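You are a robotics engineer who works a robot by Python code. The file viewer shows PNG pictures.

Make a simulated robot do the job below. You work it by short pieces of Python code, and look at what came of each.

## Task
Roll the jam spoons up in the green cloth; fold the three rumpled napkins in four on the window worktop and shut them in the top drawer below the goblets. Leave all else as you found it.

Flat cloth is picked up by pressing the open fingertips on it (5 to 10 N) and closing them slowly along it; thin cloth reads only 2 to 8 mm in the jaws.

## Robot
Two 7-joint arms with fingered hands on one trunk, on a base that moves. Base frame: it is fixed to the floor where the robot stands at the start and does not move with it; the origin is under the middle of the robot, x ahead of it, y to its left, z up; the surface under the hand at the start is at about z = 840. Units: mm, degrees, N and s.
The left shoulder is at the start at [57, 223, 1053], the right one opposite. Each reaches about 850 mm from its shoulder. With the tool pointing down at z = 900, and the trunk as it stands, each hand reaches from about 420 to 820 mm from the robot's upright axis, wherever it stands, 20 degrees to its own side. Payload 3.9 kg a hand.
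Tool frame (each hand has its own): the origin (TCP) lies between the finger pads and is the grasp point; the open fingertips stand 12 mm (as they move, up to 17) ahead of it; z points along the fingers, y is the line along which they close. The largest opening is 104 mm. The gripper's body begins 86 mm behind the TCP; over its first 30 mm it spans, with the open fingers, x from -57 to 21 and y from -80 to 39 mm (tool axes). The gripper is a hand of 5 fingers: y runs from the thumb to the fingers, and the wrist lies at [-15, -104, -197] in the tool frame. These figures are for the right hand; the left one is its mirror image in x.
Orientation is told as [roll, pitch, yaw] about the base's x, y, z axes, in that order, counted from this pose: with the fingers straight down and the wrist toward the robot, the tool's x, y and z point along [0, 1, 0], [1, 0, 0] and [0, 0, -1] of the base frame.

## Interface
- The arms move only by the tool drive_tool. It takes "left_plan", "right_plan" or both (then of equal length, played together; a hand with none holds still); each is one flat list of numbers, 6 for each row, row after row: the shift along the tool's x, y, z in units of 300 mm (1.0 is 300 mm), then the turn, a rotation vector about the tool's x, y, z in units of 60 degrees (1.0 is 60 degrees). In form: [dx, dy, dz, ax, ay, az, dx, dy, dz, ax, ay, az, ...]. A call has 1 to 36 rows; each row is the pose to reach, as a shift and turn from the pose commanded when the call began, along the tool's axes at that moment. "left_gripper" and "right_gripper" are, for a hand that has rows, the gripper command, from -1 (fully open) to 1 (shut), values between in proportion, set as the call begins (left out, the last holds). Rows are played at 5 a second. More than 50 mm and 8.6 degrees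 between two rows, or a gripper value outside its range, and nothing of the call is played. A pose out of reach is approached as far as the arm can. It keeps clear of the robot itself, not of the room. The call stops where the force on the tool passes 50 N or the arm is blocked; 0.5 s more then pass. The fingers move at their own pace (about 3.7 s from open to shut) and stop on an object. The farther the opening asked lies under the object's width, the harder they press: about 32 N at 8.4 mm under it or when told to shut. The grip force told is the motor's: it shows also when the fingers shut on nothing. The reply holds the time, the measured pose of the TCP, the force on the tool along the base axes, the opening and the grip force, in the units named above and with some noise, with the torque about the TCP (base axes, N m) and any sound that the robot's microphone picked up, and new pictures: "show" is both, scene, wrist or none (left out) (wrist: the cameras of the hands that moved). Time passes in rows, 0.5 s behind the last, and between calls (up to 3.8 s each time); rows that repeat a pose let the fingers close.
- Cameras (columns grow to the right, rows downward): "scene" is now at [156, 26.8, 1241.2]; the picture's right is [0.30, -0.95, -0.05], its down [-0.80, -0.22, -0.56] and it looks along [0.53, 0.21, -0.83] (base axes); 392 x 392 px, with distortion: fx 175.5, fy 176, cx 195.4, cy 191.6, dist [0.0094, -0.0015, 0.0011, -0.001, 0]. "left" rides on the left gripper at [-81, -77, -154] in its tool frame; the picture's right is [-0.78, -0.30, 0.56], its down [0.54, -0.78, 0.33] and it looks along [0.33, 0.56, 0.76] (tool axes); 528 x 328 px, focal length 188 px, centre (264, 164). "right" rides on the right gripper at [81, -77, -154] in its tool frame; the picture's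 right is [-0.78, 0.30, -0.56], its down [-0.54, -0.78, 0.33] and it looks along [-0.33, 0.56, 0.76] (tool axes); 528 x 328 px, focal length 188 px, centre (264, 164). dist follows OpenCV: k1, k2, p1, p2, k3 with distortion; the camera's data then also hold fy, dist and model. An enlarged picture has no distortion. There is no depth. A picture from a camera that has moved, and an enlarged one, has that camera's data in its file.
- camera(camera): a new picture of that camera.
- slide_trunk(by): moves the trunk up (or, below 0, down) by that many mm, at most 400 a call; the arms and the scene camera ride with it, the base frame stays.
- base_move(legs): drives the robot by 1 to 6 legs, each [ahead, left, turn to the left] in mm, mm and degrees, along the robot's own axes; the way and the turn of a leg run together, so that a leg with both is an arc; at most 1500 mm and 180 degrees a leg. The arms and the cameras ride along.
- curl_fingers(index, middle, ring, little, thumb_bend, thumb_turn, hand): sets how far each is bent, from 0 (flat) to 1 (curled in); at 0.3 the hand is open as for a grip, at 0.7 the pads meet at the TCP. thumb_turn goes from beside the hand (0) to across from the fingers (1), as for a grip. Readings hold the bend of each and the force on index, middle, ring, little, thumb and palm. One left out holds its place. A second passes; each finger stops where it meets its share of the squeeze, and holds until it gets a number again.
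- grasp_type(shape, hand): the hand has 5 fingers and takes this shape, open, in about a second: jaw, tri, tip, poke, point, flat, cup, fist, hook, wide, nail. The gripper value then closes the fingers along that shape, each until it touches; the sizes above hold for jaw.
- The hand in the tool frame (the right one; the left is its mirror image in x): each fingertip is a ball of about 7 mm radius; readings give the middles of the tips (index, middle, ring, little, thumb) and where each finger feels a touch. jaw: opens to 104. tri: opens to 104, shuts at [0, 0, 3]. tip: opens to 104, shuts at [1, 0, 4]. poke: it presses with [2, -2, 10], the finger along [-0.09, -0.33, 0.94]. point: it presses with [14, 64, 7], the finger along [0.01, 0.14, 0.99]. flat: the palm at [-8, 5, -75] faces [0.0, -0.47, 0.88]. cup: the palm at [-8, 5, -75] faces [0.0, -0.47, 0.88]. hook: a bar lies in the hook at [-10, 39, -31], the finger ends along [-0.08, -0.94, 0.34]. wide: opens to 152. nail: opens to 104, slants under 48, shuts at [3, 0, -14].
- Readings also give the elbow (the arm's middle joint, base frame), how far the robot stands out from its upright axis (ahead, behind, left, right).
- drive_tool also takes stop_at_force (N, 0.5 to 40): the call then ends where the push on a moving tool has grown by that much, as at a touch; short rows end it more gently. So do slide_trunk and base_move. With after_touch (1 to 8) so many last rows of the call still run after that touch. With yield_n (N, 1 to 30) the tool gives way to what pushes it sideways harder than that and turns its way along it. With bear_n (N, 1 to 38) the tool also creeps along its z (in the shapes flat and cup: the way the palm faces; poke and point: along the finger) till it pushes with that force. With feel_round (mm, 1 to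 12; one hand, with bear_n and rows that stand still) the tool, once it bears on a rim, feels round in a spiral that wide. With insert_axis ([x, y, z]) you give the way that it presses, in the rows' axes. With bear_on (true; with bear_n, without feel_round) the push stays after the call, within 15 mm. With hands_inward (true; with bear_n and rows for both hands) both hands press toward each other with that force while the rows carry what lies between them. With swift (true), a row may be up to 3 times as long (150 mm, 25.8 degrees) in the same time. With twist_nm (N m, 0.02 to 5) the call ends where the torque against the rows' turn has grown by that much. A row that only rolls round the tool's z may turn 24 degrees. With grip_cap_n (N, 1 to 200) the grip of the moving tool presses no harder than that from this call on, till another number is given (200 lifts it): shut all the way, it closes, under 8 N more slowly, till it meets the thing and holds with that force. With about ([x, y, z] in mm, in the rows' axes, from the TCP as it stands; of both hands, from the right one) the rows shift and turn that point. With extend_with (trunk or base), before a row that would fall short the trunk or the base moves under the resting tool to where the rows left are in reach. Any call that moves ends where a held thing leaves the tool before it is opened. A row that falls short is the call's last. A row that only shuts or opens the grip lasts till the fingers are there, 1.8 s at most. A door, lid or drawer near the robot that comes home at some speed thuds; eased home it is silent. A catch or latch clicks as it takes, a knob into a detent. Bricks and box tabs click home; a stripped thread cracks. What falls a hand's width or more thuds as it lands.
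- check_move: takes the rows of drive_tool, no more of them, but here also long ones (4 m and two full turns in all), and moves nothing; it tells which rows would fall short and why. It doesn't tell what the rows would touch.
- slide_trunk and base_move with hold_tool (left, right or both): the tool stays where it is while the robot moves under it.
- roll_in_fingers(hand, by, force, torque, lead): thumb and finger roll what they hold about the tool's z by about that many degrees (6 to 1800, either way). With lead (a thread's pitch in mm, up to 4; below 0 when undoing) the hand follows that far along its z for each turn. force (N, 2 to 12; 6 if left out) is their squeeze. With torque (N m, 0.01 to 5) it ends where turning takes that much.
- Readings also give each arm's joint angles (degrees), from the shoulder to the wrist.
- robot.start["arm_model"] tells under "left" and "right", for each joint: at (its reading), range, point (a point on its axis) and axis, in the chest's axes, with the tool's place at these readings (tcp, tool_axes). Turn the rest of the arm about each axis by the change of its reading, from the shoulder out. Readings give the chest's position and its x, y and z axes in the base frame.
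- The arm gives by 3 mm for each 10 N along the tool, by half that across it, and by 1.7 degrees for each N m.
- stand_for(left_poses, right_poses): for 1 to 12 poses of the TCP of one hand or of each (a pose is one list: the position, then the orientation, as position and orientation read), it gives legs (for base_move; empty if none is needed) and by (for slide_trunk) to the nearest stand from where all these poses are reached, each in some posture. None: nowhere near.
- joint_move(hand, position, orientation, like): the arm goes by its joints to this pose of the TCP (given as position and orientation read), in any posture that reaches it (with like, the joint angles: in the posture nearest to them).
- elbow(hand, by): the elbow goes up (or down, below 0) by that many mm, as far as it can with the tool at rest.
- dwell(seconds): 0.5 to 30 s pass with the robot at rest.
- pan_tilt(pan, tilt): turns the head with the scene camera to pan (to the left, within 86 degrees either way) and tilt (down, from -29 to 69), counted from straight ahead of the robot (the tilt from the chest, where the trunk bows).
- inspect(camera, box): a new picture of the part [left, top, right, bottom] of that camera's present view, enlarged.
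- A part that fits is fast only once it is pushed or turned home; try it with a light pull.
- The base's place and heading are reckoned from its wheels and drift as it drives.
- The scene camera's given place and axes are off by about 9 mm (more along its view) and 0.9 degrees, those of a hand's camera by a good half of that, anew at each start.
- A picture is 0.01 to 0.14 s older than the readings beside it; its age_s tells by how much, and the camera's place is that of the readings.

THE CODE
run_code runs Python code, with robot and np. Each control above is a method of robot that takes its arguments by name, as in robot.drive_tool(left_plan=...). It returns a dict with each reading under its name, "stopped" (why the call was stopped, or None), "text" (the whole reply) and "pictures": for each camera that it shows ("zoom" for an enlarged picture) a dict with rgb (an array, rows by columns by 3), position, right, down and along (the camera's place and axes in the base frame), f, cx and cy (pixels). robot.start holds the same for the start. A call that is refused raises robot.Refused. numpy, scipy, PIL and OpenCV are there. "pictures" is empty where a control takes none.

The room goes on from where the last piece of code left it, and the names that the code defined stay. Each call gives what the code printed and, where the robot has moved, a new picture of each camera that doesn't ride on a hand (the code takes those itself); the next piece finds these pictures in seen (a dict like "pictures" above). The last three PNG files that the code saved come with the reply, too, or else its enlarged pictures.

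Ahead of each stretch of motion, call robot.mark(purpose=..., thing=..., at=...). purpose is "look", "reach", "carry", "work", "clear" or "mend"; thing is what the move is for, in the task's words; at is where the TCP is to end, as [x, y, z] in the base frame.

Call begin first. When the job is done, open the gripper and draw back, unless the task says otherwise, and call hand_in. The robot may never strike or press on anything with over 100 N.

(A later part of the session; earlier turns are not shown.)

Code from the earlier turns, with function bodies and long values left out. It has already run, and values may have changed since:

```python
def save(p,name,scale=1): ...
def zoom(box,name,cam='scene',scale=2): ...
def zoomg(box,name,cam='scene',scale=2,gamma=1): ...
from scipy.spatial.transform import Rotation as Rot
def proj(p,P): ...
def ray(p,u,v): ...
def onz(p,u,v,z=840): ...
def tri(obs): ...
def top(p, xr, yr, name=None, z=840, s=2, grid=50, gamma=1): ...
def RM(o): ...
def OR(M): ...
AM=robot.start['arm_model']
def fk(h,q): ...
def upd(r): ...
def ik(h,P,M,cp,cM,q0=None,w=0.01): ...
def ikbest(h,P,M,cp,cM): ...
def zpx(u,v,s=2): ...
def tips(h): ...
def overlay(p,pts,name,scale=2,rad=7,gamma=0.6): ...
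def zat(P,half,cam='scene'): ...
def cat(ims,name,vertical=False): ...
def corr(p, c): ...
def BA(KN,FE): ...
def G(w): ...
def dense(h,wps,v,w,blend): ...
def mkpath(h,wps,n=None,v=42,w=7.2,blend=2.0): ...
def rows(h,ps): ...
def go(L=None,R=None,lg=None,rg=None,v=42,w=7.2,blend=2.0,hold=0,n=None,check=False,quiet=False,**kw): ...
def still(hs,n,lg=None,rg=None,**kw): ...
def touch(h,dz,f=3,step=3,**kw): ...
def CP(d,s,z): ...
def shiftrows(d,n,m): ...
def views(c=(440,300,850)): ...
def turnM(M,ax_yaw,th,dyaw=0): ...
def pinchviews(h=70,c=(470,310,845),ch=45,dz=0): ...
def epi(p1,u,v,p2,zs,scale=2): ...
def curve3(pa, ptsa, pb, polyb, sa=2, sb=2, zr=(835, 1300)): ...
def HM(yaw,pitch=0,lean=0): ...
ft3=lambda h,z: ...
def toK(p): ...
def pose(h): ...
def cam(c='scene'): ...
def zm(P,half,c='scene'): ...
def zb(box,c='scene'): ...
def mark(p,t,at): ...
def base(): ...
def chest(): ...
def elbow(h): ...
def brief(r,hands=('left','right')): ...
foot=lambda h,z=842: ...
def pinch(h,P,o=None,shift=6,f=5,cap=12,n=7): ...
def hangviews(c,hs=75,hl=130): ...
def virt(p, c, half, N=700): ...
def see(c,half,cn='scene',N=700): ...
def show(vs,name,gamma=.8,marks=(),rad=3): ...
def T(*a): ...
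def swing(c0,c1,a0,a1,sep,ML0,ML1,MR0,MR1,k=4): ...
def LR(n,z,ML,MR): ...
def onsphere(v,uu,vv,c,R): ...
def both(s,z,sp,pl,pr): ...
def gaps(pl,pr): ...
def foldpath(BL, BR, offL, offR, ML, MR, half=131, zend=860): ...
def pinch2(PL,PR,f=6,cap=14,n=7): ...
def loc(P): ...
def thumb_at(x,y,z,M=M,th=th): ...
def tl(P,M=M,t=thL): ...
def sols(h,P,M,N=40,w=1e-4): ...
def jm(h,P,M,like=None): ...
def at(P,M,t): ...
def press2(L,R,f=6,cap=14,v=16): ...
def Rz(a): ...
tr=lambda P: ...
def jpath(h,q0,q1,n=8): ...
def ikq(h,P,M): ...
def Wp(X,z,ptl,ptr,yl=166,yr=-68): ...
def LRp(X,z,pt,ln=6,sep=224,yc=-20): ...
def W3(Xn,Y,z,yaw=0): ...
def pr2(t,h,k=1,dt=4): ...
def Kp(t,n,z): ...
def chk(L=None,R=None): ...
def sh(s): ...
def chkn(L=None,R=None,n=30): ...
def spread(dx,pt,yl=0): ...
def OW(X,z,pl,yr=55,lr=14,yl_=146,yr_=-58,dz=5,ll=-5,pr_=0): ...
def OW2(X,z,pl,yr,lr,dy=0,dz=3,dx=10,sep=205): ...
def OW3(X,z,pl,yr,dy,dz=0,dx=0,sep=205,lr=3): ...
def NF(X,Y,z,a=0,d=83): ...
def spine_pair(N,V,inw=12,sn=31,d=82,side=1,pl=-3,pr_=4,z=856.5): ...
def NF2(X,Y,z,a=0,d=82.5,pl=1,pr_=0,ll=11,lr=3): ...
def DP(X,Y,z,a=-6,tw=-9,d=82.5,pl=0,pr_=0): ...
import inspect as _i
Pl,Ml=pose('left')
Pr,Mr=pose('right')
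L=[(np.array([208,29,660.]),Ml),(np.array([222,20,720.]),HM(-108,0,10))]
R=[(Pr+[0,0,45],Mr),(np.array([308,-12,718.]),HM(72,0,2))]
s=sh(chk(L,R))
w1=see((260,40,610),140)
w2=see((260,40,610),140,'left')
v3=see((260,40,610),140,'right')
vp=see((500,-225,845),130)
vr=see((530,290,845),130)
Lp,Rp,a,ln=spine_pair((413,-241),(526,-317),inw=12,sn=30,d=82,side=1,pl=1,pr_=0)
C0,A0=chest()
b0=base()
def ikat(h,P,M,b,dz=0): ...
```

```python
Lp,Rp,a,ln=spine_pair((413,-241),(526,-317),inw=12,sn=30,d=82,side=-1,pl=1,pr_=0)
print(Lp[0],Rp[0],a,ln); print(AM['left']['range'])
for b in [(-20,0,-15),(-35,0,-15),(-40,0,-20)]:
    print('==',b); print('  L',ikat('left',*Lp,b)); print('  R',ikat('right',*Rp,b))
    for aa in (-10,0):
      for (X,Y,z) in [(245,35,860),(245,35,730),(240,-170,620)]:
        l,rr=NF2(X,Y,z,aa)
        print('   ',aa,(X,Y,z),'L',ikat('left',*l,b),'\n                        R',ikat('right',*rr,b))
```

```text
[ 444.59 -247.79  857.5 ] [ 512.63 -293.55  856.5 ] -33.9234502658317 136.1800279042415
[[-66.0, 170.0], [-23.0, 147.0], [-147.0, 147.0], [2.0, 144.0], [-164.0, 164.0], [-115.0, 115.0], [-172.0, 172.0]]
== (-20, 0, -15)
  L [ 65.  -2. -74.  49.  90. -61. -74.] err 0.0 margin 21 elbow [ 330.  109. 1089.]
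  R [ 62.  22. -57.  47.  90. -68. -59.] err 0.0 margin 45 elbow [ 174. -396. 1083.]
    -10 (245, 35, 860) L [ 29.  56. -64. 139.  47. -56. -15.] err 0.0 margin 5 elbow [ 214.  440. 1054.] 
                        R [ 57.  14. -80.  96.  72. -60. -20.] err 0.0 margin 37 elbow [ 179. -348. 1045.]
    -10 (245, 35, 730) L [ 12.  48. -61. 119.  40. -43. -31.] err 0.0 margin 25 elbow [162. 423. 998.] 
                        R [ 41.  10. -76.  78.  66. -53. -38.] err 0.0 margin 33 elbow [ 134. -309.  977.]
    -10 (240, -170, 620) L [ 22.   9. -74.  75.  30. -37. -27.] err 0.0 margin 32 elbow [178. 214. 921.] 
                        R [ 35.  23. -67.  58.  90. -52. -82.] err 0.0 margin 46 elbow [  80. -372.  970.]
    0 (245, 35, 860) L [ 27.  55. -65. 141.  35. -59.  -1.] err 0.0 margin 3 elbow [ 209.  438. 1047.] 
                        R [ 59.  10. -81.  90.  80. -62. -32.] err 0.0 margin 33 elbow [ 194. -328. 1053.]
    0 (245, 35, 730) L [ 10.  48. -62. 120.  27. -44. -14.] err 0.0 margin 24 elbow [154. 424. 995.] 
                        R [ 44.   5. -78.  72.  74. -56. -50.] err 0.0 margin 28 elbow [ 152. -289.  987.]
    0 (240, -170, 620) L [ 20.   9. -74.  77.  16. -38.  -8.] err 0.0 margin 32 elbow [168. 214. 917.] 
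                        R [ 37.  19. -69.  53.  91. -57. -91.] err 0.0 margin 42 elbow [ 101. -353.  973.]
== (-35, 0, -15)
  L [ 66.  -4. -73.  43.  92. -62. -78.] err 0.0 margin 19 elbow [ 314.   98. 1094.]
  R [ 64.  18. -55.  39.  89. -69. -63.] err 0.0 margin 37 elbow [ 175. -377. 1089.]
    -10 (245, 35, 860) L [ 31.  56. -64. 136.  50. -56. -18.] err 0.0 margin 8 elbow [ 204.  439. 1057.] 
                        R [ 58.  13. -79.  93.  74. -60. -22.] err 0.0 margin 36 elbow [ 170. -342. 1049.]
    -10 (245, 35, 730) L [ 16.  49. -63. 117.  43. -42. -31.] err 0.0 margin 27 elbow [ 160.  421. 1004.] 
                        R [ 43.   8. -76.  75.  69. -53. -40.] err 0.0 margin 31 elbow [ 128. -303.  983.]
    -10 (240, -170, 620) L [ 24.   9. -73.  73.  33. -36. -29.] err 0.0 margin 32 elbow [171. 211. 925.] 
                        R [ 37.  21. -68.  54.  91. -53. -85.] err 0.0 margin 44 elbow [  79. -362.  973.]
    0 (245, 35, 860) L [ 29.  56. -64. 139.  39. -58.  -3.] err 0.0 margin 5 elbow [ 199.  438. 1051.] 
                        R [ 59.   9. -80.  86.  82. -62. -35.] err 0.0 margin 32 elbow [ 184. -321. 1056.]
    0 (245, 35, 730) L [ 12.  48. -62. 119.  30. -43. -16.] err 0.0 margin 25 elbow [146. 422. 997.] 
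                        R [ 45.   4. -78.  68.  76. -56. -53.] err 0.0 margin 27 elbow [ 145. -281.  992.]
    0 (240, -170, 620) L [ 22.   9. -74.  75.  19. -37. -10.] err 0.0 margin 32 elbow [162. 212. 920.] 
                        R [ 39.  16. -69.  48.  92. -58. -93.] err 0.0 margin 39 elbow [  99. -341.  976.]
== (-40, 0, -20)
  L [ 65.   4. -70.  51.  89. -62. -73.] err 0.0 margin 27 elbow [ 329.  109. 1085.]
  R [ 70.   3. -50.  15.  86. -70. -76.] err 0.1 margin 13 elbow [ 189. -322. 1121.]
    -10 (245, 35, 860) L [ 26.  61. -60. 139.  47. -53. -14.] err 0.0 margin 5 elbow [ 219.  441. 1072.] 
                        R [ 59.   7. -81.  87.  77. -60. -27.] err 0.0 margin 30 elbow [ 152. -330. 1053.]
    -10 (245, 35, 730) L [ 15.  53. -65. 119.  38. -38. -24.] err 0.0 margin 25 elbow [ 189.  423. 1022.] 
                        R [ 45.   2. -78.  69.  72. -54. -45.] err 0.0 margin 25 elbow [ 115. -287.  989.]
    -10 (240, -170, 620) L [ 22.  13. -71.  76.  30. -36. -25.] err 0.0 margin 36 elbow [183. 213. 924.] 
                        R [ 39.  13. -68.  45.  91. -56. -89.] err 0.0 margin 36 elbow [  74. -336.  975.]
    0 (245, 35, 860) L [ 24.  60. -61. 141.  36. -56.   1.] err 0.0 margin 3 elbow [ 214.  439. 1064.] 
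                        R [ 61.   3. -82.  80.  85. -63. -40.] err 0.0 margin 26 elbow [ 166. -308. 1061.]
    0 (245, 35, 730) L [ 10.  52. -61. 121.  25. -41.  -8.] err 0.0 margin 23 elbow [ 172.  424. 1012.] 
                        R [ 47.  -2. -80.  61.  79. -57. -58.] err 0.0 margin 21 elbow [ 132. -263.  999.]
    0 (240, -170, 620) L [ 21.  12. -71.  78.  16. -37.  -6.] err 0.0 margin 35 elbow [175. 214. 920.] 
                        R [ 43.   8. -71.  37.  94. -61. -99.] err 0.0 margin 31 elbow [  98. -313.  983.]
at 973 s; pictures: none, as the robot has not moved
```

```python
L=[(np.array([228,15,880.]),HM(-108,0,10)),(np.array([285,-10,945.]),HM(-108,1,11))]
R=[(np.array([312,-14,880.]),HM(72,0,2)),(np.array([368,-30,945.]),HM(72,0,3))]
s=sh(chk(L,R)); print(s)
if s=='OK':
    mark('reach','purple napkin',Lp[0])
    r=go(L=L,R=R,lg=G(29),rg=G(29),v=34)
    r=robot.base_move(legs=[[116,-35,-15]]); brief(r); print(base(),chest()[0])
    vp=see((490,-235,845),130)
    vl=see((490,-235,845),130,'left'); vr=see((490,-235,845),130,'right')
    show([vp,vl],'a.png'); show([vr],'b.png')
```

```text
OK
t 975.7 stopped: None
  left [285.13  -9.76 944.2 ] [  10.9    1.  -108. ] F [-0.55 -1.64  0.5 ] w 27.3 gf 0.1 gap 44.3 elbow [ 156.  355. 1072.]
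  right [368.39 -29.84 945.1 ] [ 2.9  0.3 72.3] F [ 0.07 -0.21  0.  ] w 28.9 gf 0.1 gap 44.6 elbow [ 137. -339. 1111.]
t 977.6 stopped: None
  left [ 361.77 -165.02  945.1 ] [  10.9    1.  -122.9] F [-0.61 -1.43  0.6 ] w 27.3 gf 0.1 gap 44.3 elbow [ 332.  221. 1072.]
  right [ 436.78 -205.41  945.5 ] [ 3.  -0.1 57.4] F [ 0.28 -0.14  0.2 ] w 28.9 gf 0.0 gap 44.6 elbow [ 133. -445. 1110.]
[-30.23   4.06 -14.9 ] [ -53.53    7.8  1223.4 ]
at 978 s; pictures: scene, a.png, b.png
```

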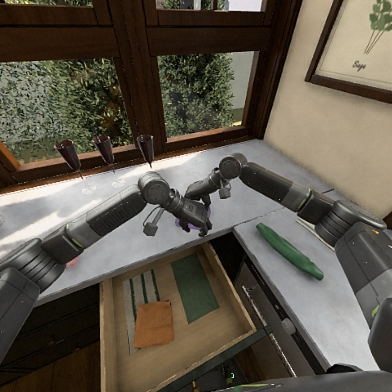

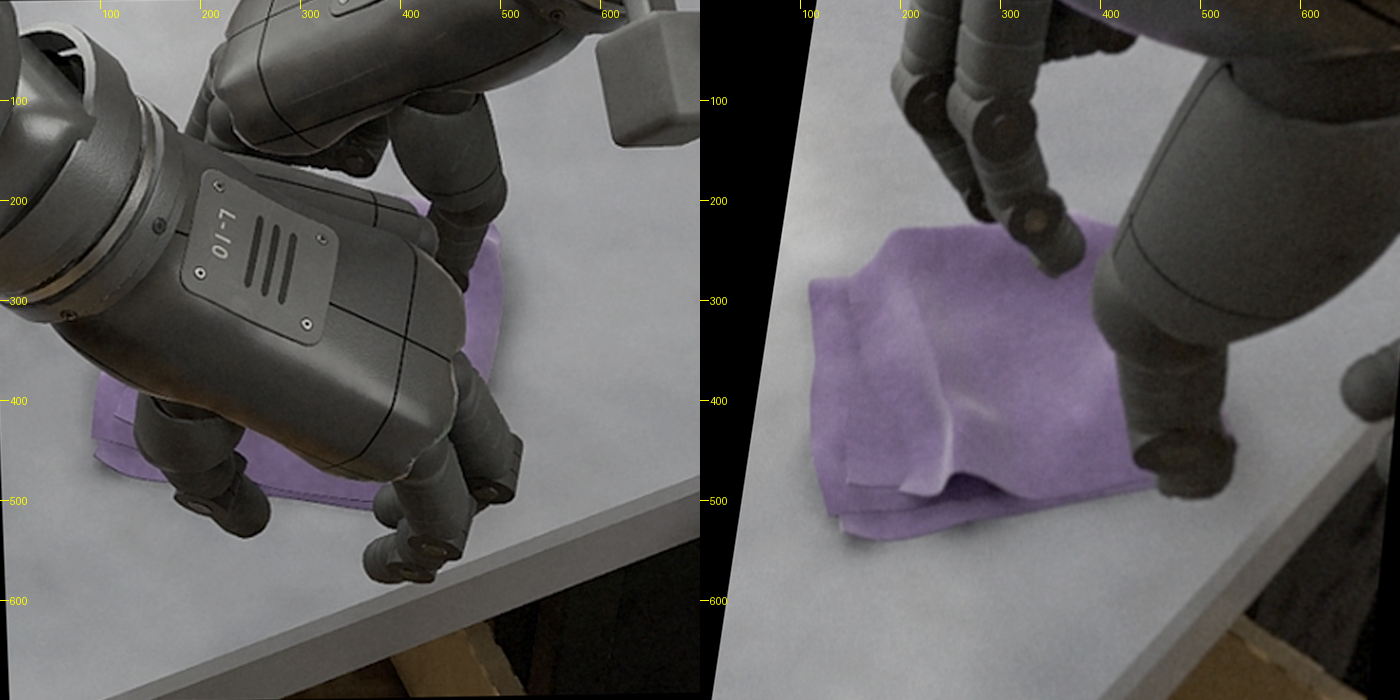

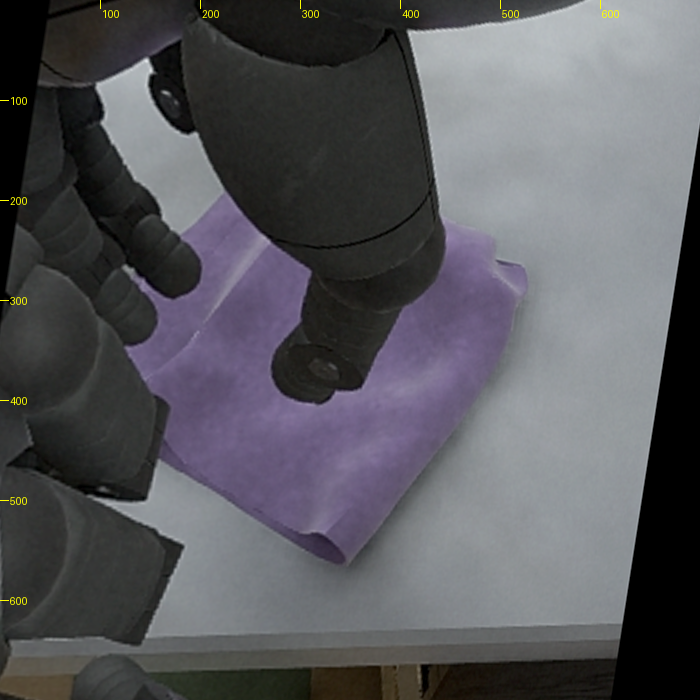

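```python
for uv in [(346,566),(526,290),(526,266),(430,455),(495,365)]:
    print(uv,onz(vr,*uv,843),onz(vr,*uv,848))
print(T((vp,93,437),(vl,128,517)), T((vp,95,457),(vl,141,530)))
print(T((vp,498,227),(vr,526,266)))
print(vr['position'])
```

```text
(346, 566) [ 409.76 -230.94  843.  ] [ 408.3  -230.91  848.  ]
(526, 290) [ 515.96 -305.17  843.  ] [ 512.44 -303.7   848.  ]
(526, 266) [ 527.65 -306.93  843.  ] [ 523.91 -305.43  848.  ]
(430, 455) [ 447.41 -261.38  843.  ] [ 445.22 -260.75  848.  ]
(495, 365) [ 482.54 -288.6   843.  ] [ 479.67 -287.45  848.  ]
(array([ 500.74, -136.73,  830.48]), array([0.7, 0.7])) (array([ 487.48, -133.23,  837.56]), array([0.1, 0.1]))
(array([ 492.88, -294.24,  885.72]), array([2.3, 2.3]))
[ 334.37 -229.31 1101.1 ]
at 978 s; pictures: none, as the robot has not moved
```

```python
Lp,Rp,a,ln=spine_pair((408.5,-234),(515,-306.5),inw=12,sn=30,d=82,side=-1,pl=-3,pr_=0)
print(Lp[0],Rp[0],a)
up=lambda p,dz,dx=0,dy=0:(p[0]+[dx,dy,dz],p[1])
L=[up(Lp,55,-10,10),up(Lp,22)];R=[up(Rp,55,-10,10),up(Rp,22)]
s=sh(chk(L+[Lp],R+[Rp])); print(s)
if s=='OK':
    mark('reach','purple napkin',Lp[0])
    r=go(L=L,R=R,v=28)
    tl_=tips('left')[[0,1,4]]; tr_=tips('right')[[0,1,4]]; print(tl_,tr_)
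    mk=[np.r_[p[:2],844] for p in list(tl_)+list(tr_)]
    vl=see((470,-262,845),90,'left'); vr=see((470,-262,845),90,'right')
    show([vl,vr],'a.png',marks=mk)
```

```text
[ 440.05 -240.96  857.5 ] [ 507.84 -287.11  856.5 ] -34.24512229904974
OK
t 980.3 stopped: None
  left [ 440.96 -240.09  879.7 ] [  10.9   -3.  -124. ] F [-0.83 -1.5   0.8 ] w 27.3 gf 0.0 gap 44.3 elbow [ 317.  123. 1073.]
  right [ 507.79 -286.55  878.5 ] [ 3.  -0.2 55.8] F [ 0.25 -0.34  0.2 ] w 28.9 gf 0.1 gap 44.6 elbow [ 166. -404. 1098.]
[[ 422.36 -253.45  875.01]
 [ 436.37 -264.2   879.28]
 [ 453.61 -221.99  875.04]] [[ 512.   -263.17  875.78]
 [ 526.72 -273.04  873.95]
 [ 496.37 -304.9   875.88]]
at 980 s; pictures: scene, a.png
```

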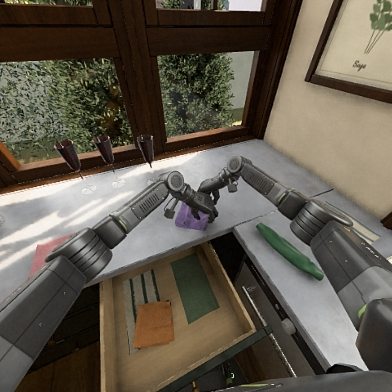

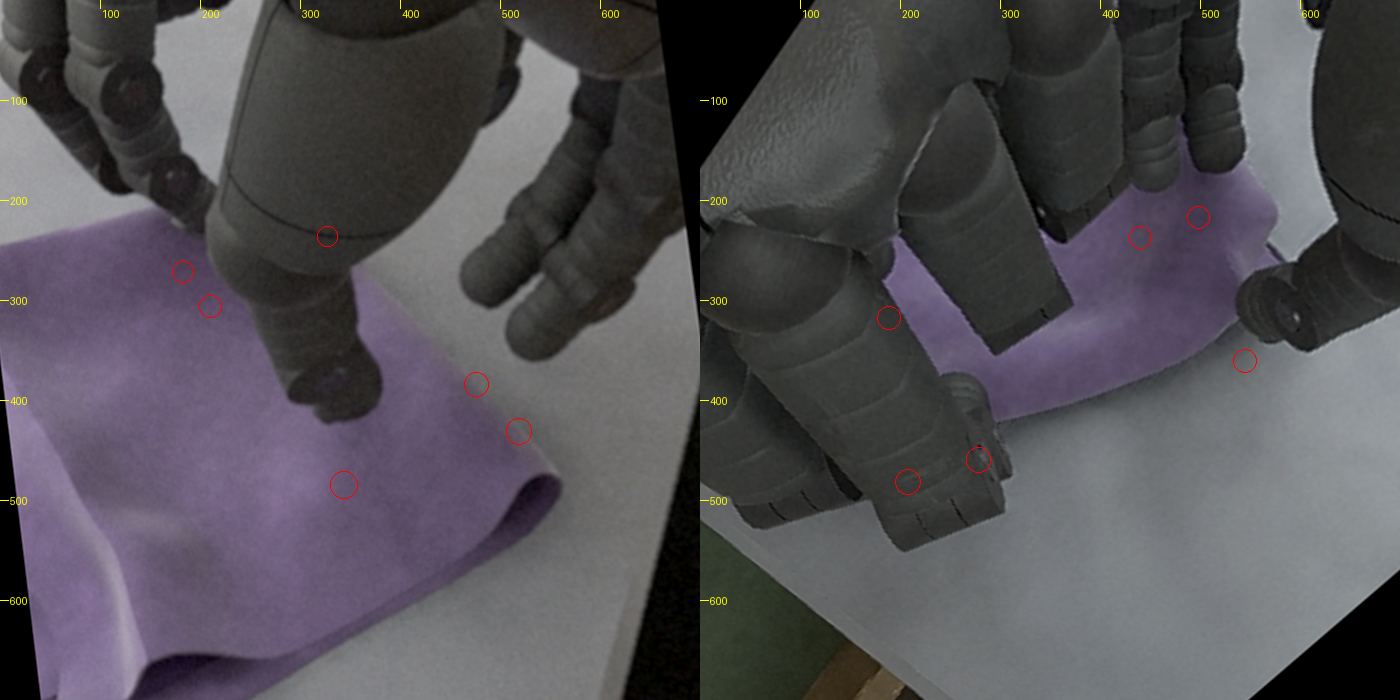

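```python
Lq=(Lp[0]+[-1,-1.5,-0.5],Lp[1]); Rq=(Rp[0]+[1,1,0],Rp[1])
r=go(L=[Lq],R=[Rq],v=14)
r=robot.drive_tool(left_plan=[0.0]*24,right_plan=[0.0]*24,bear_n=5); brief(r)
print([l for l in r['text'].split('\n') if 'touch' in l or 'forces' in l]); print(tips('left')[[0,1,4]],tips('right')[[0,1,4]])
vl=see((470,-262,845),90,'left'); vr=see((470,-262,845),90,'right')
show([vl,vr],'a.png')
```

```text
t 981.5 stopped: None
  left [ 439.27 -241.96  856.2 ] [  10.9   -2.9 -124.5] F [-0.81 -1.4   0.6 ] w 27.3 gf 0.2 gap 44.3 elbow [ 311.  115. 1066.]
  right [ 509.23 -286.36  856.3 ] [ 3.   0.2 55.8] F [ 0.28 -0.14  0.5 ] w 28.9 gf 0.1 gap 44.6 elbow [ 169. -394. 1091.]
t 982.7 stopped: None
  left [ 439.08 -243.25  854.8 ] [  11.    -2.8 -124.5] F [-1.15 -0.94  4.5 ] w 29.4 gf 0.1 gap 44.3 elbow [ 310.  113. 1067.]
  right [ 509.15 -285.54  853.1 ] [ 2.9  0.  55.8] F [-0.24  0.44  4.9 ] w 29.4 gf 0.1 gap 44.6 elbow [ 170. -392. 1089.]
['left_finger forces: [0.0, 0.0, 0.0, 0.0, 0.0, 0.0]', 'right_finger forces: [0.1, 0.0, 0.1, 0.0, 0.0, 0.0]']
[[ 420.38 -256.44  850.02]
 [ 434.28 -267.32  854.32]
 [ 451.9  -225.25  850.22]] [[ 513.36 -262.17  850.28]
 [ 528.5  -274.03  849.61]
 [ 497.73 -303.9   850.55]]
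at 983 s; pictures: scene, a.png
```

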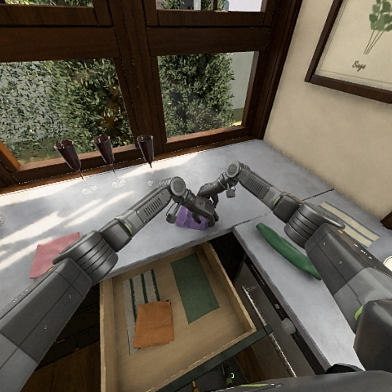

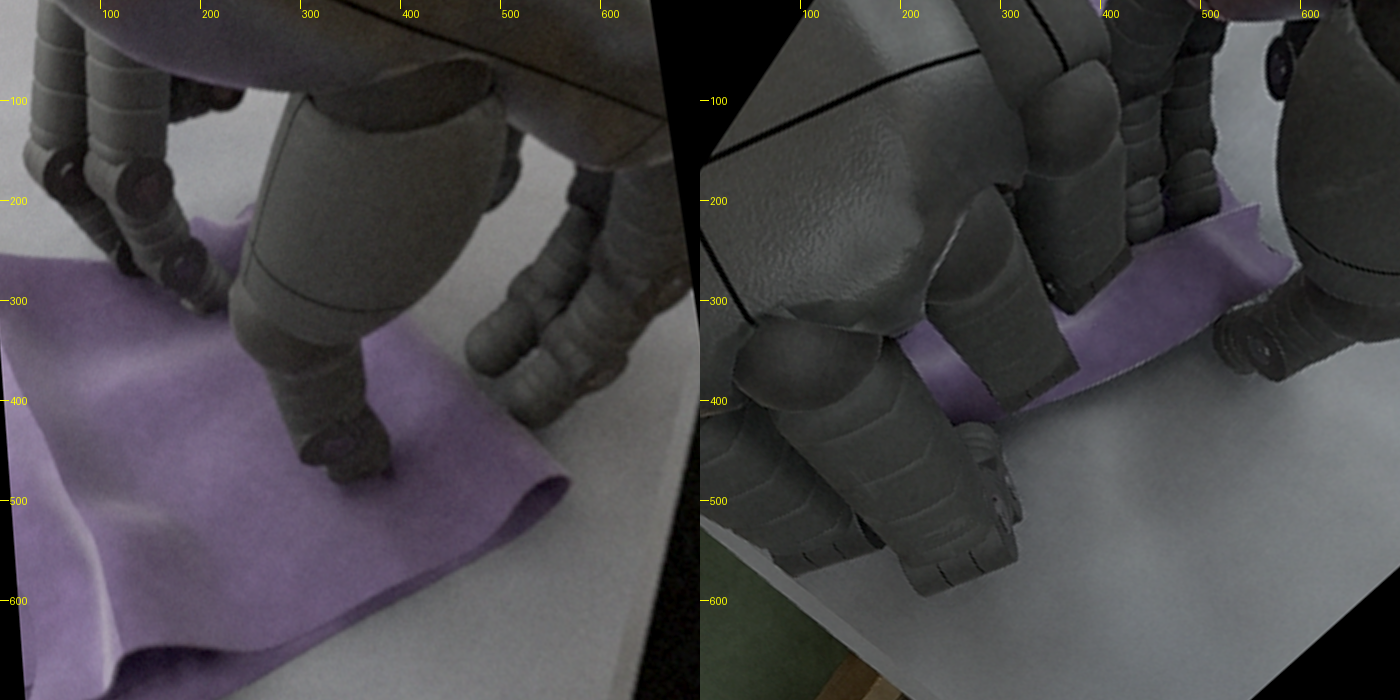

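```python
r=robot.drive_tool(left_plan=[0.0]*42,right_plan=[0.0]*42,left_gripper=1,right_gripper=1,bear_n=5,grip_cap_n=14); brief(r)
print(tips('left')[[0,1,4]],tips('right')[[0,1,4]])
vl=see((470,-262,845),90,'left'); vr=see((470,-262,845),90,'right')
show([vl,vr],'a.png')
```

```text
t 986.1 stopped: None
  left [ 439.   -243.75  855.2 ] [  11.2   -3.  -124.5] F [-0.87 -1.79  5.  ] w 0.0 gf 13.9 gap 18.3 elbow [ 310.  113. 1066.]
  right [ 508.91 -285.81  854.8 ] [ 3.   0.1 55.7] F [-1.17  0.27  4.8 ] w 0.0 gf 14.2 gap 14.3 elbow [ 170. -392. 1090.]
[[ 429.4  -241.18  849.13]
 [ 445.21 -254.37  852.78]
 [ 446.77 -235.86  851.03]] [[ 501.76 -280.7   851.55]
 [ 519.37 -287.63  850.18]
 [ 501.4  -294.98  850.47]]
at 986 s; pictures: scene, a.png
```

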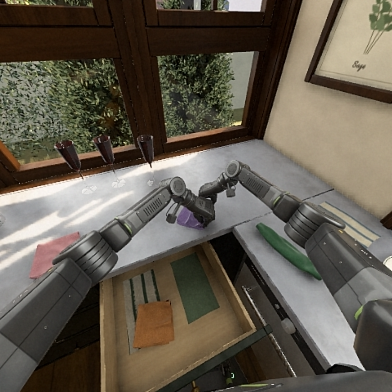

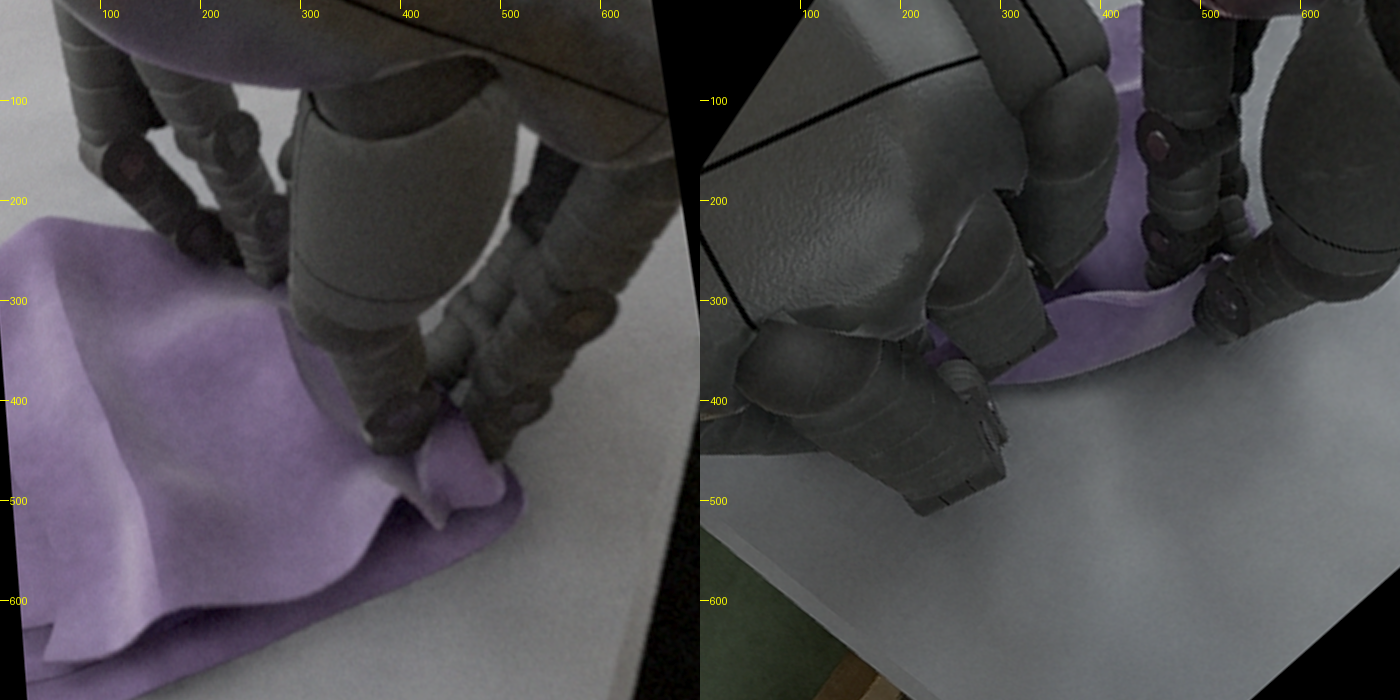

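```python
Pl,Ml=pose('left'); Pr,Mr=pose('right'); nrm=np.array([0.563,0.827,0])
mark('carry','purple napkin into the top drawer',(240,-170,620))
L=[(Pl+[0,0,25]+nrm*2,Ml),(Pl+[0,0,72]+nrm*14,Ml)];R=[(Pr+[0,0,25]+nrm*2,Mr),(Pr+[0,0,72]+nrm*14,Mr)]
s=sh(chk(L,R)); print(s)
if s=='OK':
    r=go(L=L,R=R,v=12)
    vl=see((480,-240,880),110,'left'); vr=see((480,-240,880),110,'right'); vp=see((480,-240,880),110)
    show([vl,vr],'a.png'); show([vp],'b.png')
```

```text
OK
t 988.4 stopped: None
  left [ 447.42 -231.24  923.8 ] [  11.    -3.  -124.5] F [-0.66 -1.72  0.4 ] w 0.0 gf 13.9 gap 18.3 elbow [ 332.  135. 1095.]
  right [ 516.7  -274.83  924.3 ] [ 3.   0.2 55.7] F [ 0.08 -0.11  0.1 ] w 0.0 gf 13.5 gap 16.2 elbow [ 175. -402. 1116.]
at 988 s; pictures: scene, a.png, b.png
```

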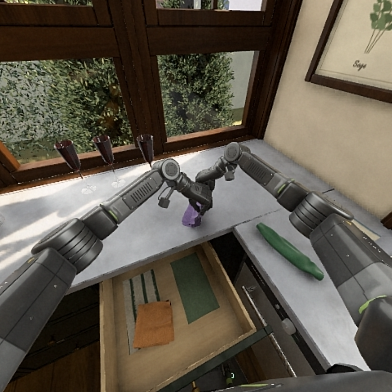

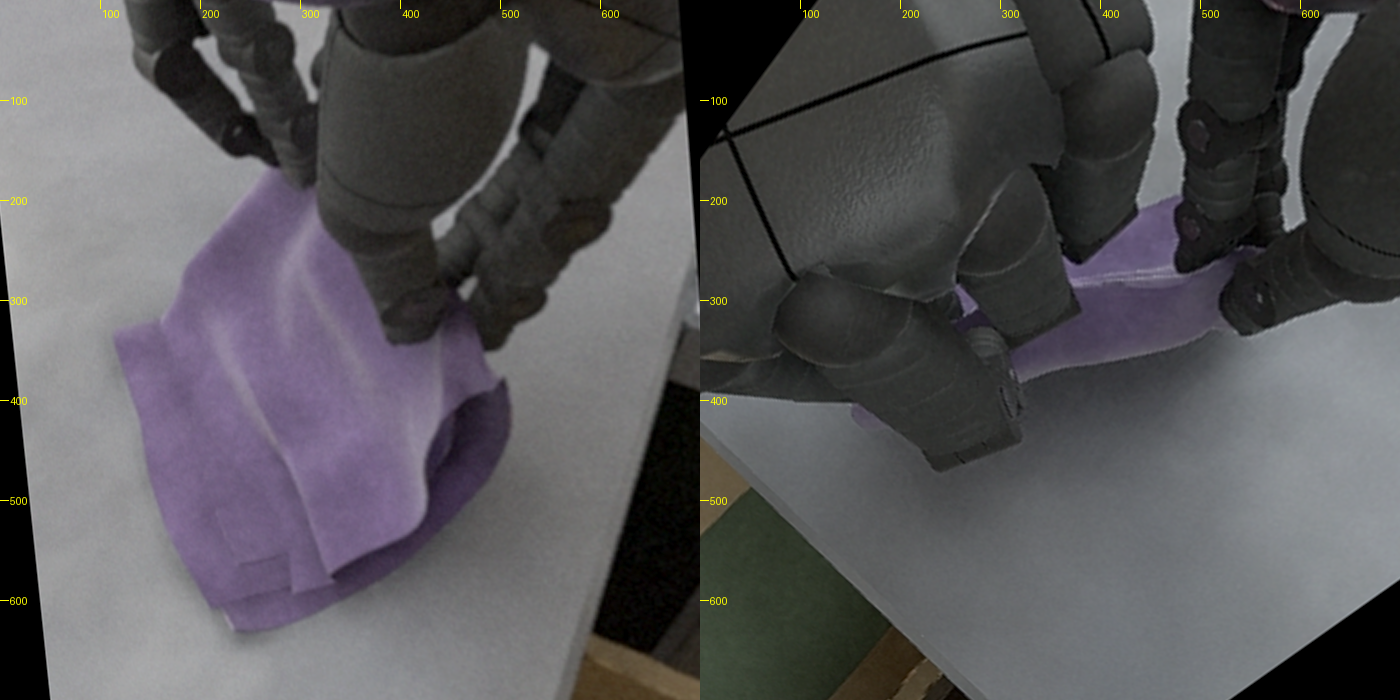

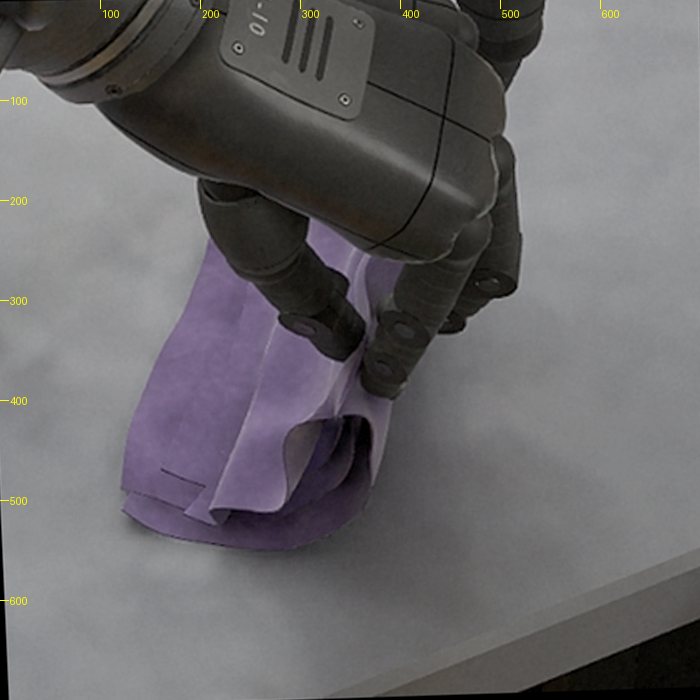

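```python
vl2=see((445,-205,880),60,'left'); vp2=see((445,-205,880),60)
show([vl2,vp2],'a.png',gamma=.5)
for k,(a_,b_) in {'top':((210,510),(331,577)),'2a':((183,516),(294,592)),'2':((161,469),(236,564)),'3':((121,490),(211,607)),'bot':((122,511),(234,630))}.items(): print(k,T((vp,*a_),(vl,*b_)))
```

```text
top (array([ 455.78, -180.27,  857.89]), array([1.2, 1.2]))
2a (array([ 465.42, -175.22,  847.07]), array([0.2, 0.2]))
2 (array([ 485.33, -175.65,  846.93]), array([0.7, 0.7]))
3 (array([ 485.47, -161.93,  843.89]), array([0.4, 0.4]))
bot (array([ 474.63, -158.12,  847.94]), array([0.6, 0.6]))
at 988 s; pictures: a.png
```

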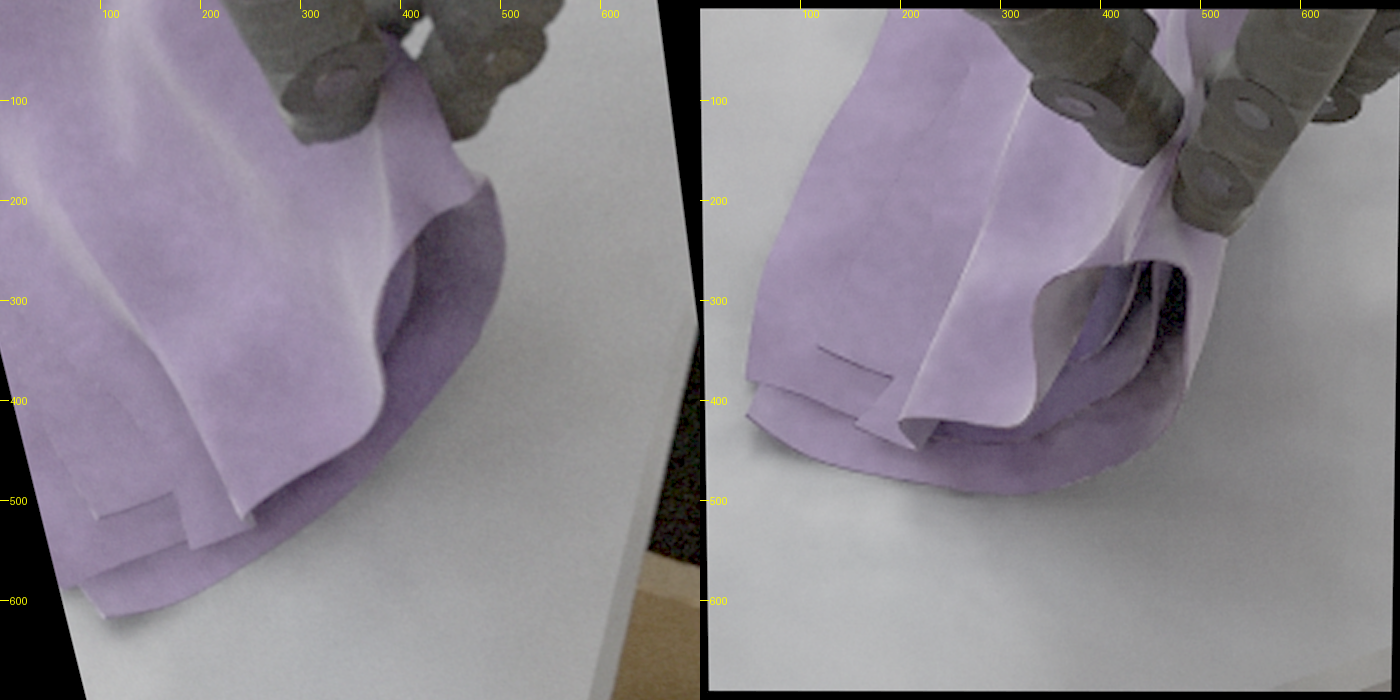

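```python
Pl,Ml=pose('left'); Pr,Mr=pose('right')
print(Pr-Pl,np.linalg.norm((Pr-Pl)[:2]))
L=[(Pl+[0,0,72]+nrm*22+[-12,0,0],Ml)];R=[(Pr+[0,0,70]+nrm*22+[-12,0,0],Mr)]
s=sh(chk(L,R)); print(s)
if s=='OK':
    r=go(L=L,R=R,v=14)
    c=(pose('left')[0]+pose('right')[0])/2-[0,0,70]
    vl=see(c,110,'left'); vr=see(c,110,'right'); vp=see(c,110)
    show([vl,vp],'a.png',gamma=.6); show([vr],'b.png',gamma=.6)
```

```text
[ 69.28 -43.59   0.5 ] 81.84748010782008
OK
t 990.3 stopped: None
  left [ 448.08 -213.04  996.2 ] [  11.    -3.  -124.5] F [-0.48 -1.85  0.5 ] w 0.0 gf 14.1 gap 18.3 elbow [ 348.  156. 1126.]
  right [ 517.72 -256.28  994.2 ] [ 2.9  0.3 55.7] F [ 0.   0.  -0.1] w 0.0 gf 14.4 gap 16.2 elbow [ 182. -407. 1147.]
at 991 s; pictures: scene, a.png, b.png
```

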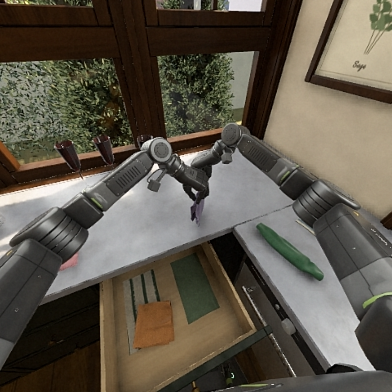

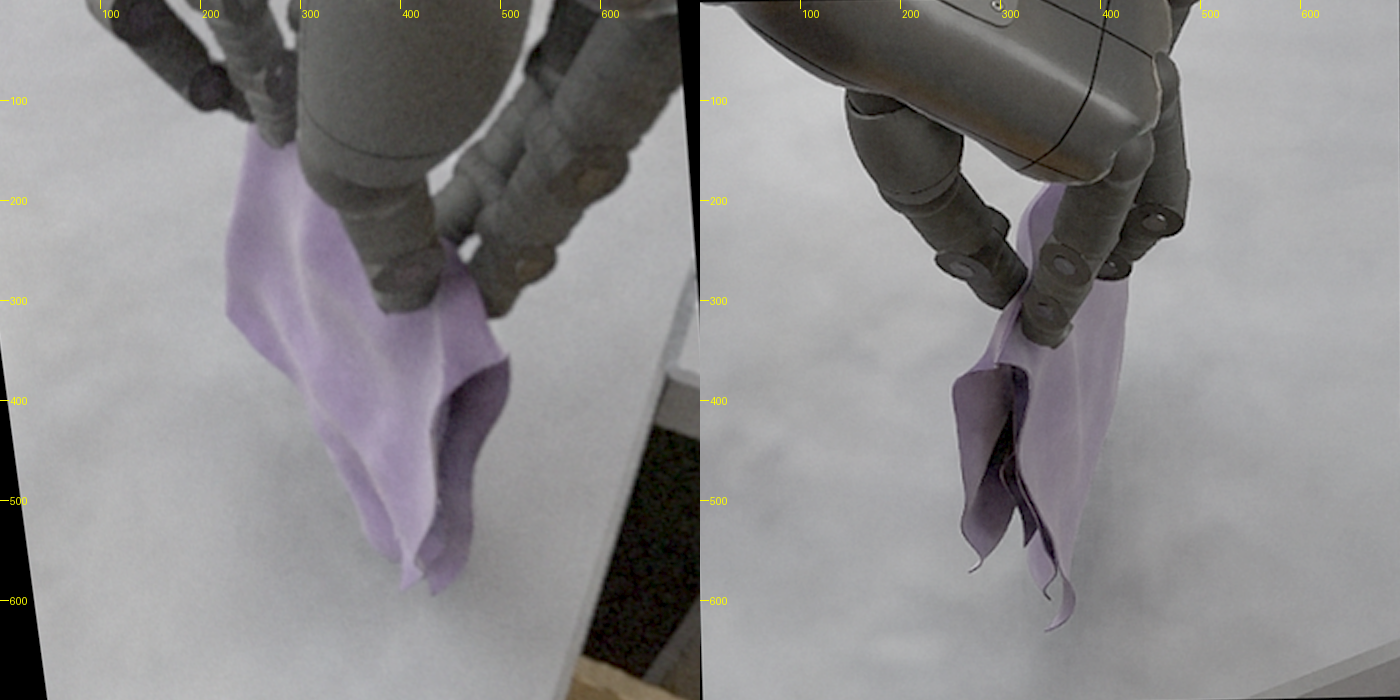

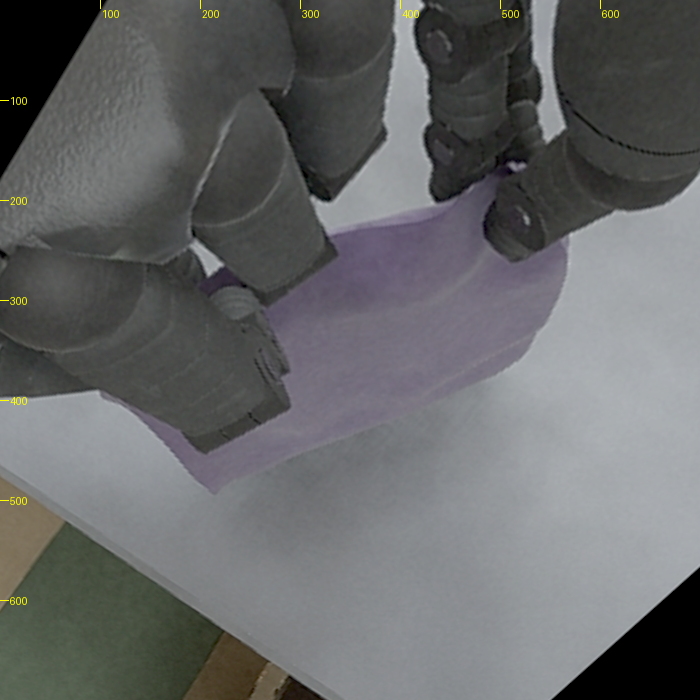

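```python
print(T((vp,345,631),(vl,435,596)),T((vp,268,572),(vl,402,590)))
Pl,Ml=pose('left'); Pr,Mr=pose('right'); d0=Pr-Pl
def PP(X,Y,z,a=-12,dl=0,dr=0,Ml=Ml,Mr=Mr,d0=d0):
    Q=Rz(a+34.4); u=np.array([np.cos(np.radians(a)),np.sin(np.radians(a)),0])
    tl=Rot.from_rotvec(u*np.radians(dl)).as_matrix(); tr=Rot.from_rotvec(u*np.radians(dr)).as_matrix()
    return (np.array([X,Y,z+2.]),tl@Q@Ml),(np.array([X,Y,z+2.])+Q@d0,tr@Q@Mr)
C0,A0=chest(); b0=base()
def clear_side(P,M,el):
    wr=P+M@np.array([-15,-104,-197.]); 
    return min(np.hypot(max(p[1]+347,0),max(p[2]-840,0)) for p in np.linspace(wr,el,30)),wr
for b in [(-110,30,0),(-105,60,-6),(-100,80,-10),(-80,80,-8)]:
    print('==',b)
    for (X,Y,z) in [(235,45,730),(220,-152,620)]:
        l,rr=PP(X,Y,z)
        Rr=Rz(b[2]-b0[2]); C=np.r_[b[0],b[1],0]+Rr@(C0-np.r_[b0[0],b0[1],0]); q=ikbest('right',*rr,C,Rr@A0)
        print('   ',(X,Y,z),'L',ikat('left',*l,b),'\n                    R',ikat('right',*rr,b),clear_side(*rr,q[2]))
```

```text
(array([ 437.69, -210.77,  842.67]), array([2.3, 2.3])) (array([ 442.86, -187.94,  882.63]), array([0.8, 0.8]))
== (-110, 30, 0)
    (235, 45, 730) L [ 34.  32. -70.  95.  70. -47. -60.] err 0.0 margin 49 elbow [ 69. 407. 986.] 
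                    R [ 43.  21. -70.  76.  72. -49. -37.] err 0.0 margin 44 elbow [ 122. -294.  997.] (np.float64(165.81475198648448), array([319.03, -74.34, 926.53]))
    (220, -152, 620) L [ 33.  -6. -79.  48.  69. -32. -68.] err 0.0 margin 17 elbow [ 83. 195. 954.] 
                    R [ 33.  32. -62.  56.  97. -47. -82.] err 0.0 margin 54 elbow [  66. -354.  985.] (np.float64(57.51693381603158), array([ 304.03, -271.34,  816.53]))
== (-105, 60, -6)
    (235, 45, 730) L [ 30.  33. -68.  98.  62. -45. -52.] err 0.0 margin 46 elbow [ 97. 425. 981.] 
                    R [ 46.  19. -74.  73.  77. -49. -43.] err 0.0 margin 42 elbow [ 106. -276. 1005.] (np.float64(179.84713971974816), array([319.03, -74.34, 926.53]))
    (220, -152, 620) L [ 34.  -6. -79.  48.  65. -29. -60.] err 0.0 margin 17 elbow [106. 207. 954.] 
                    R [ 35.  26. -58.  48.  94. -54. -89.] err 0.0 margin 46 elbow [  51. -312.  979.] (np.float64(67.81193124015385), array([ 304.03, -271.34,  816.53]))
== (-100, 80, -10)
    (235, 45, 730) L [ 28.  34. -66. 100.  57. -44. -45.] err 0.0 margin 44 elbow [118. 435. 978.] 
                    R [ 44.  16. -69.  71.  76. -54. -49.] err 0.0 margin 39 elbow [  85. -255.  995.] (np.float64(180.59190315583257), array([319.03, -74.34, 926.53]))
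    (220, -152, 620) L [ 34.  -5. -79.  48.  61. -28. -54.] err 0.0 margin 18 elbow [122. 214. 954.] 
                    R [ 37.  21. -55.  41.  91. -59. -94.] err 0.0 margin 39 elbow [  48. -281.  979.] (np.float64(74.18766375830418), array([ 304.03, -271.34,  816.53]))
== (-80, 80, -8)
    (235, 45, 730) L [ 28.  33. -68. 102.  55. -45. -44.] err 0.0 margin 42 elbow [123. 438. 973.] 
                    R [ 41.  21. -69.  78.  73. -53. -44.] err 0.0 margin 44 elbow [  98. -272.  990.] (np.float64(168.12215515730574), array([319.03, -74.34, 926.53]))
    (220, -152, 620) L [ 32.  -6. -80.  51.  56. -28. -51.] err 0.0 margin 17 elbow [128. 219. 949.] 
                    R [ 33.  28. -56.  52.  93. -55. -90.] err 0.0 margin 50 elbow [  49. -307.  977.] (np.float64(68.75449839818687), array([ 304.03, -271.34,  816.53]))
at 991 s; pictures: none, as the robot has not moved
```

```python
c=np.array([485,-235,880.])
vl=see(c,85,'left'); vr=see(c,85,'right'); vp=see(c,85)
show([vl,vp],'a.png',gamma=.6); show([vr],'b.png',gamma=.6)
```

```text
at 992 s; pictures: a.png, b.png
```

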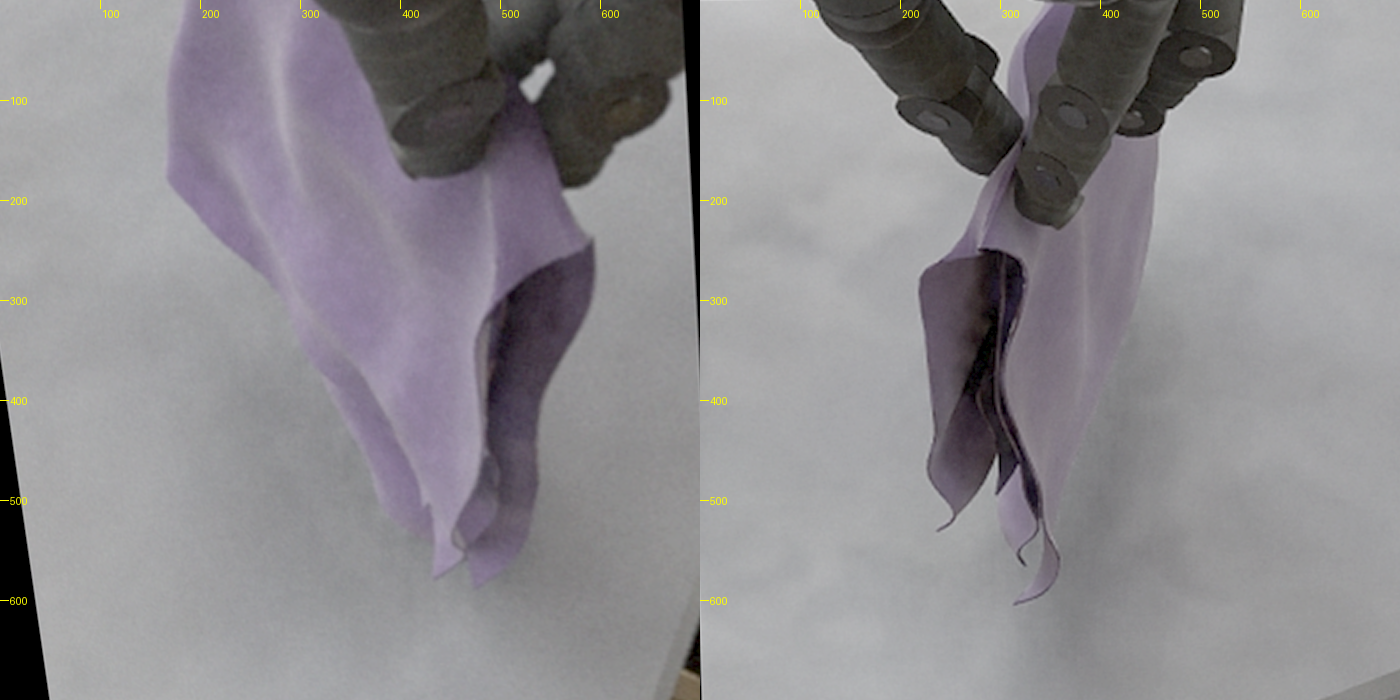

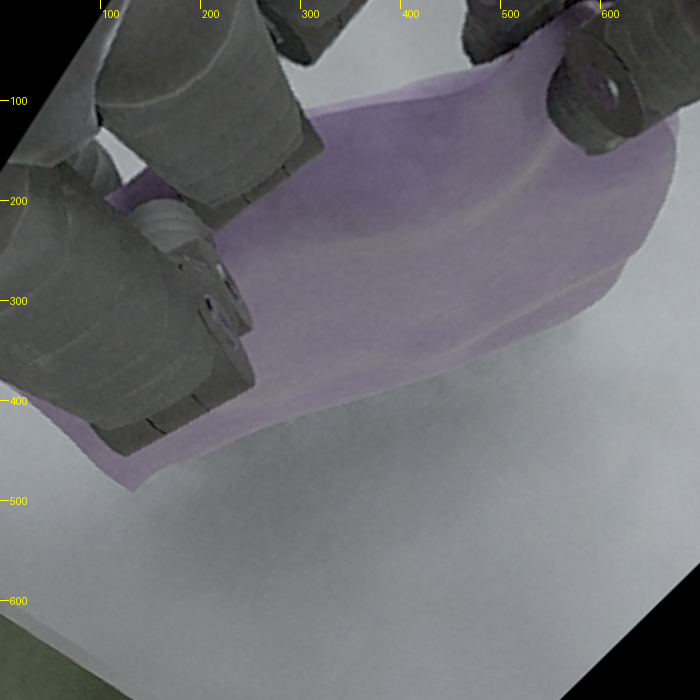

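```python
L=[(Pl+[0,0,18],Ml)];R=[(Pr+[0,0,18],Mr)]
s=sh(chk(L,R)); print(s)
if s=='OK':
    r=go(L=L,R=R,v=14,quiet=True)
    r=robot.base_move(legs=[[-82,51,7]]); brief(r); print(base())
    W=[PP(275,-45,1010,-16),PP(250,-35,930,-12),PP(243,-32,785,-12)]
    s=sh(chk([w[0] for w in W],[w[1] for w in W])); print(s)
    if s=='OK':
        r=go(L=[w[0] for w in W],R=[w[1] for w in W],v=20)
    c=(pose('left')[0]+pose('right')[0])/2-[0,0,110]
    vl=see(c,120,'left'); vr=see(c,120,'right'); vp=see(c,120)
    show([vl,vp],'a.png',gamma=.6); show([vr],'b.png',gamma=.6)
```

```text
OK
t 995.1 stopped: None
  left [ 400.15  -89.31 1013.9 ] [  11.    -3.  -117.8] F [-0.63 -2.23  0.6 ] w 0.0 gf 13.8 gap 18.3 elbow [ 259.  264. 1135.]
  right [ 474.39 -123.93 1011.4 ] [ 3.   0.3 62.5] F [-0.24 -0.27  0.2 ] w 0.0 gf 14.3 gap 16.2 elbow [ 161. -313. 1155.]
[-103.22   67.     -8.2 ]
OK
t 999.8 stopped: None
  left [242.46 -31.76 787.3 ] [  10.9   -2.9 -102.1] F [-0.04 -1.61  0.5 ] w 0.0 gf 14.0 gap 18.3 elbow [ 167.  378. 1001.]
  right [323.35 -45.32 784.9 ] [ 2.8  0.2 77.9] F [-0.01 -0.1   0.  ] w 0.0 gf 14.3 gap 16.2 elbow [  83. -328. 1032.]
at 1000 s; pictures: scene, a.png, b.png
```

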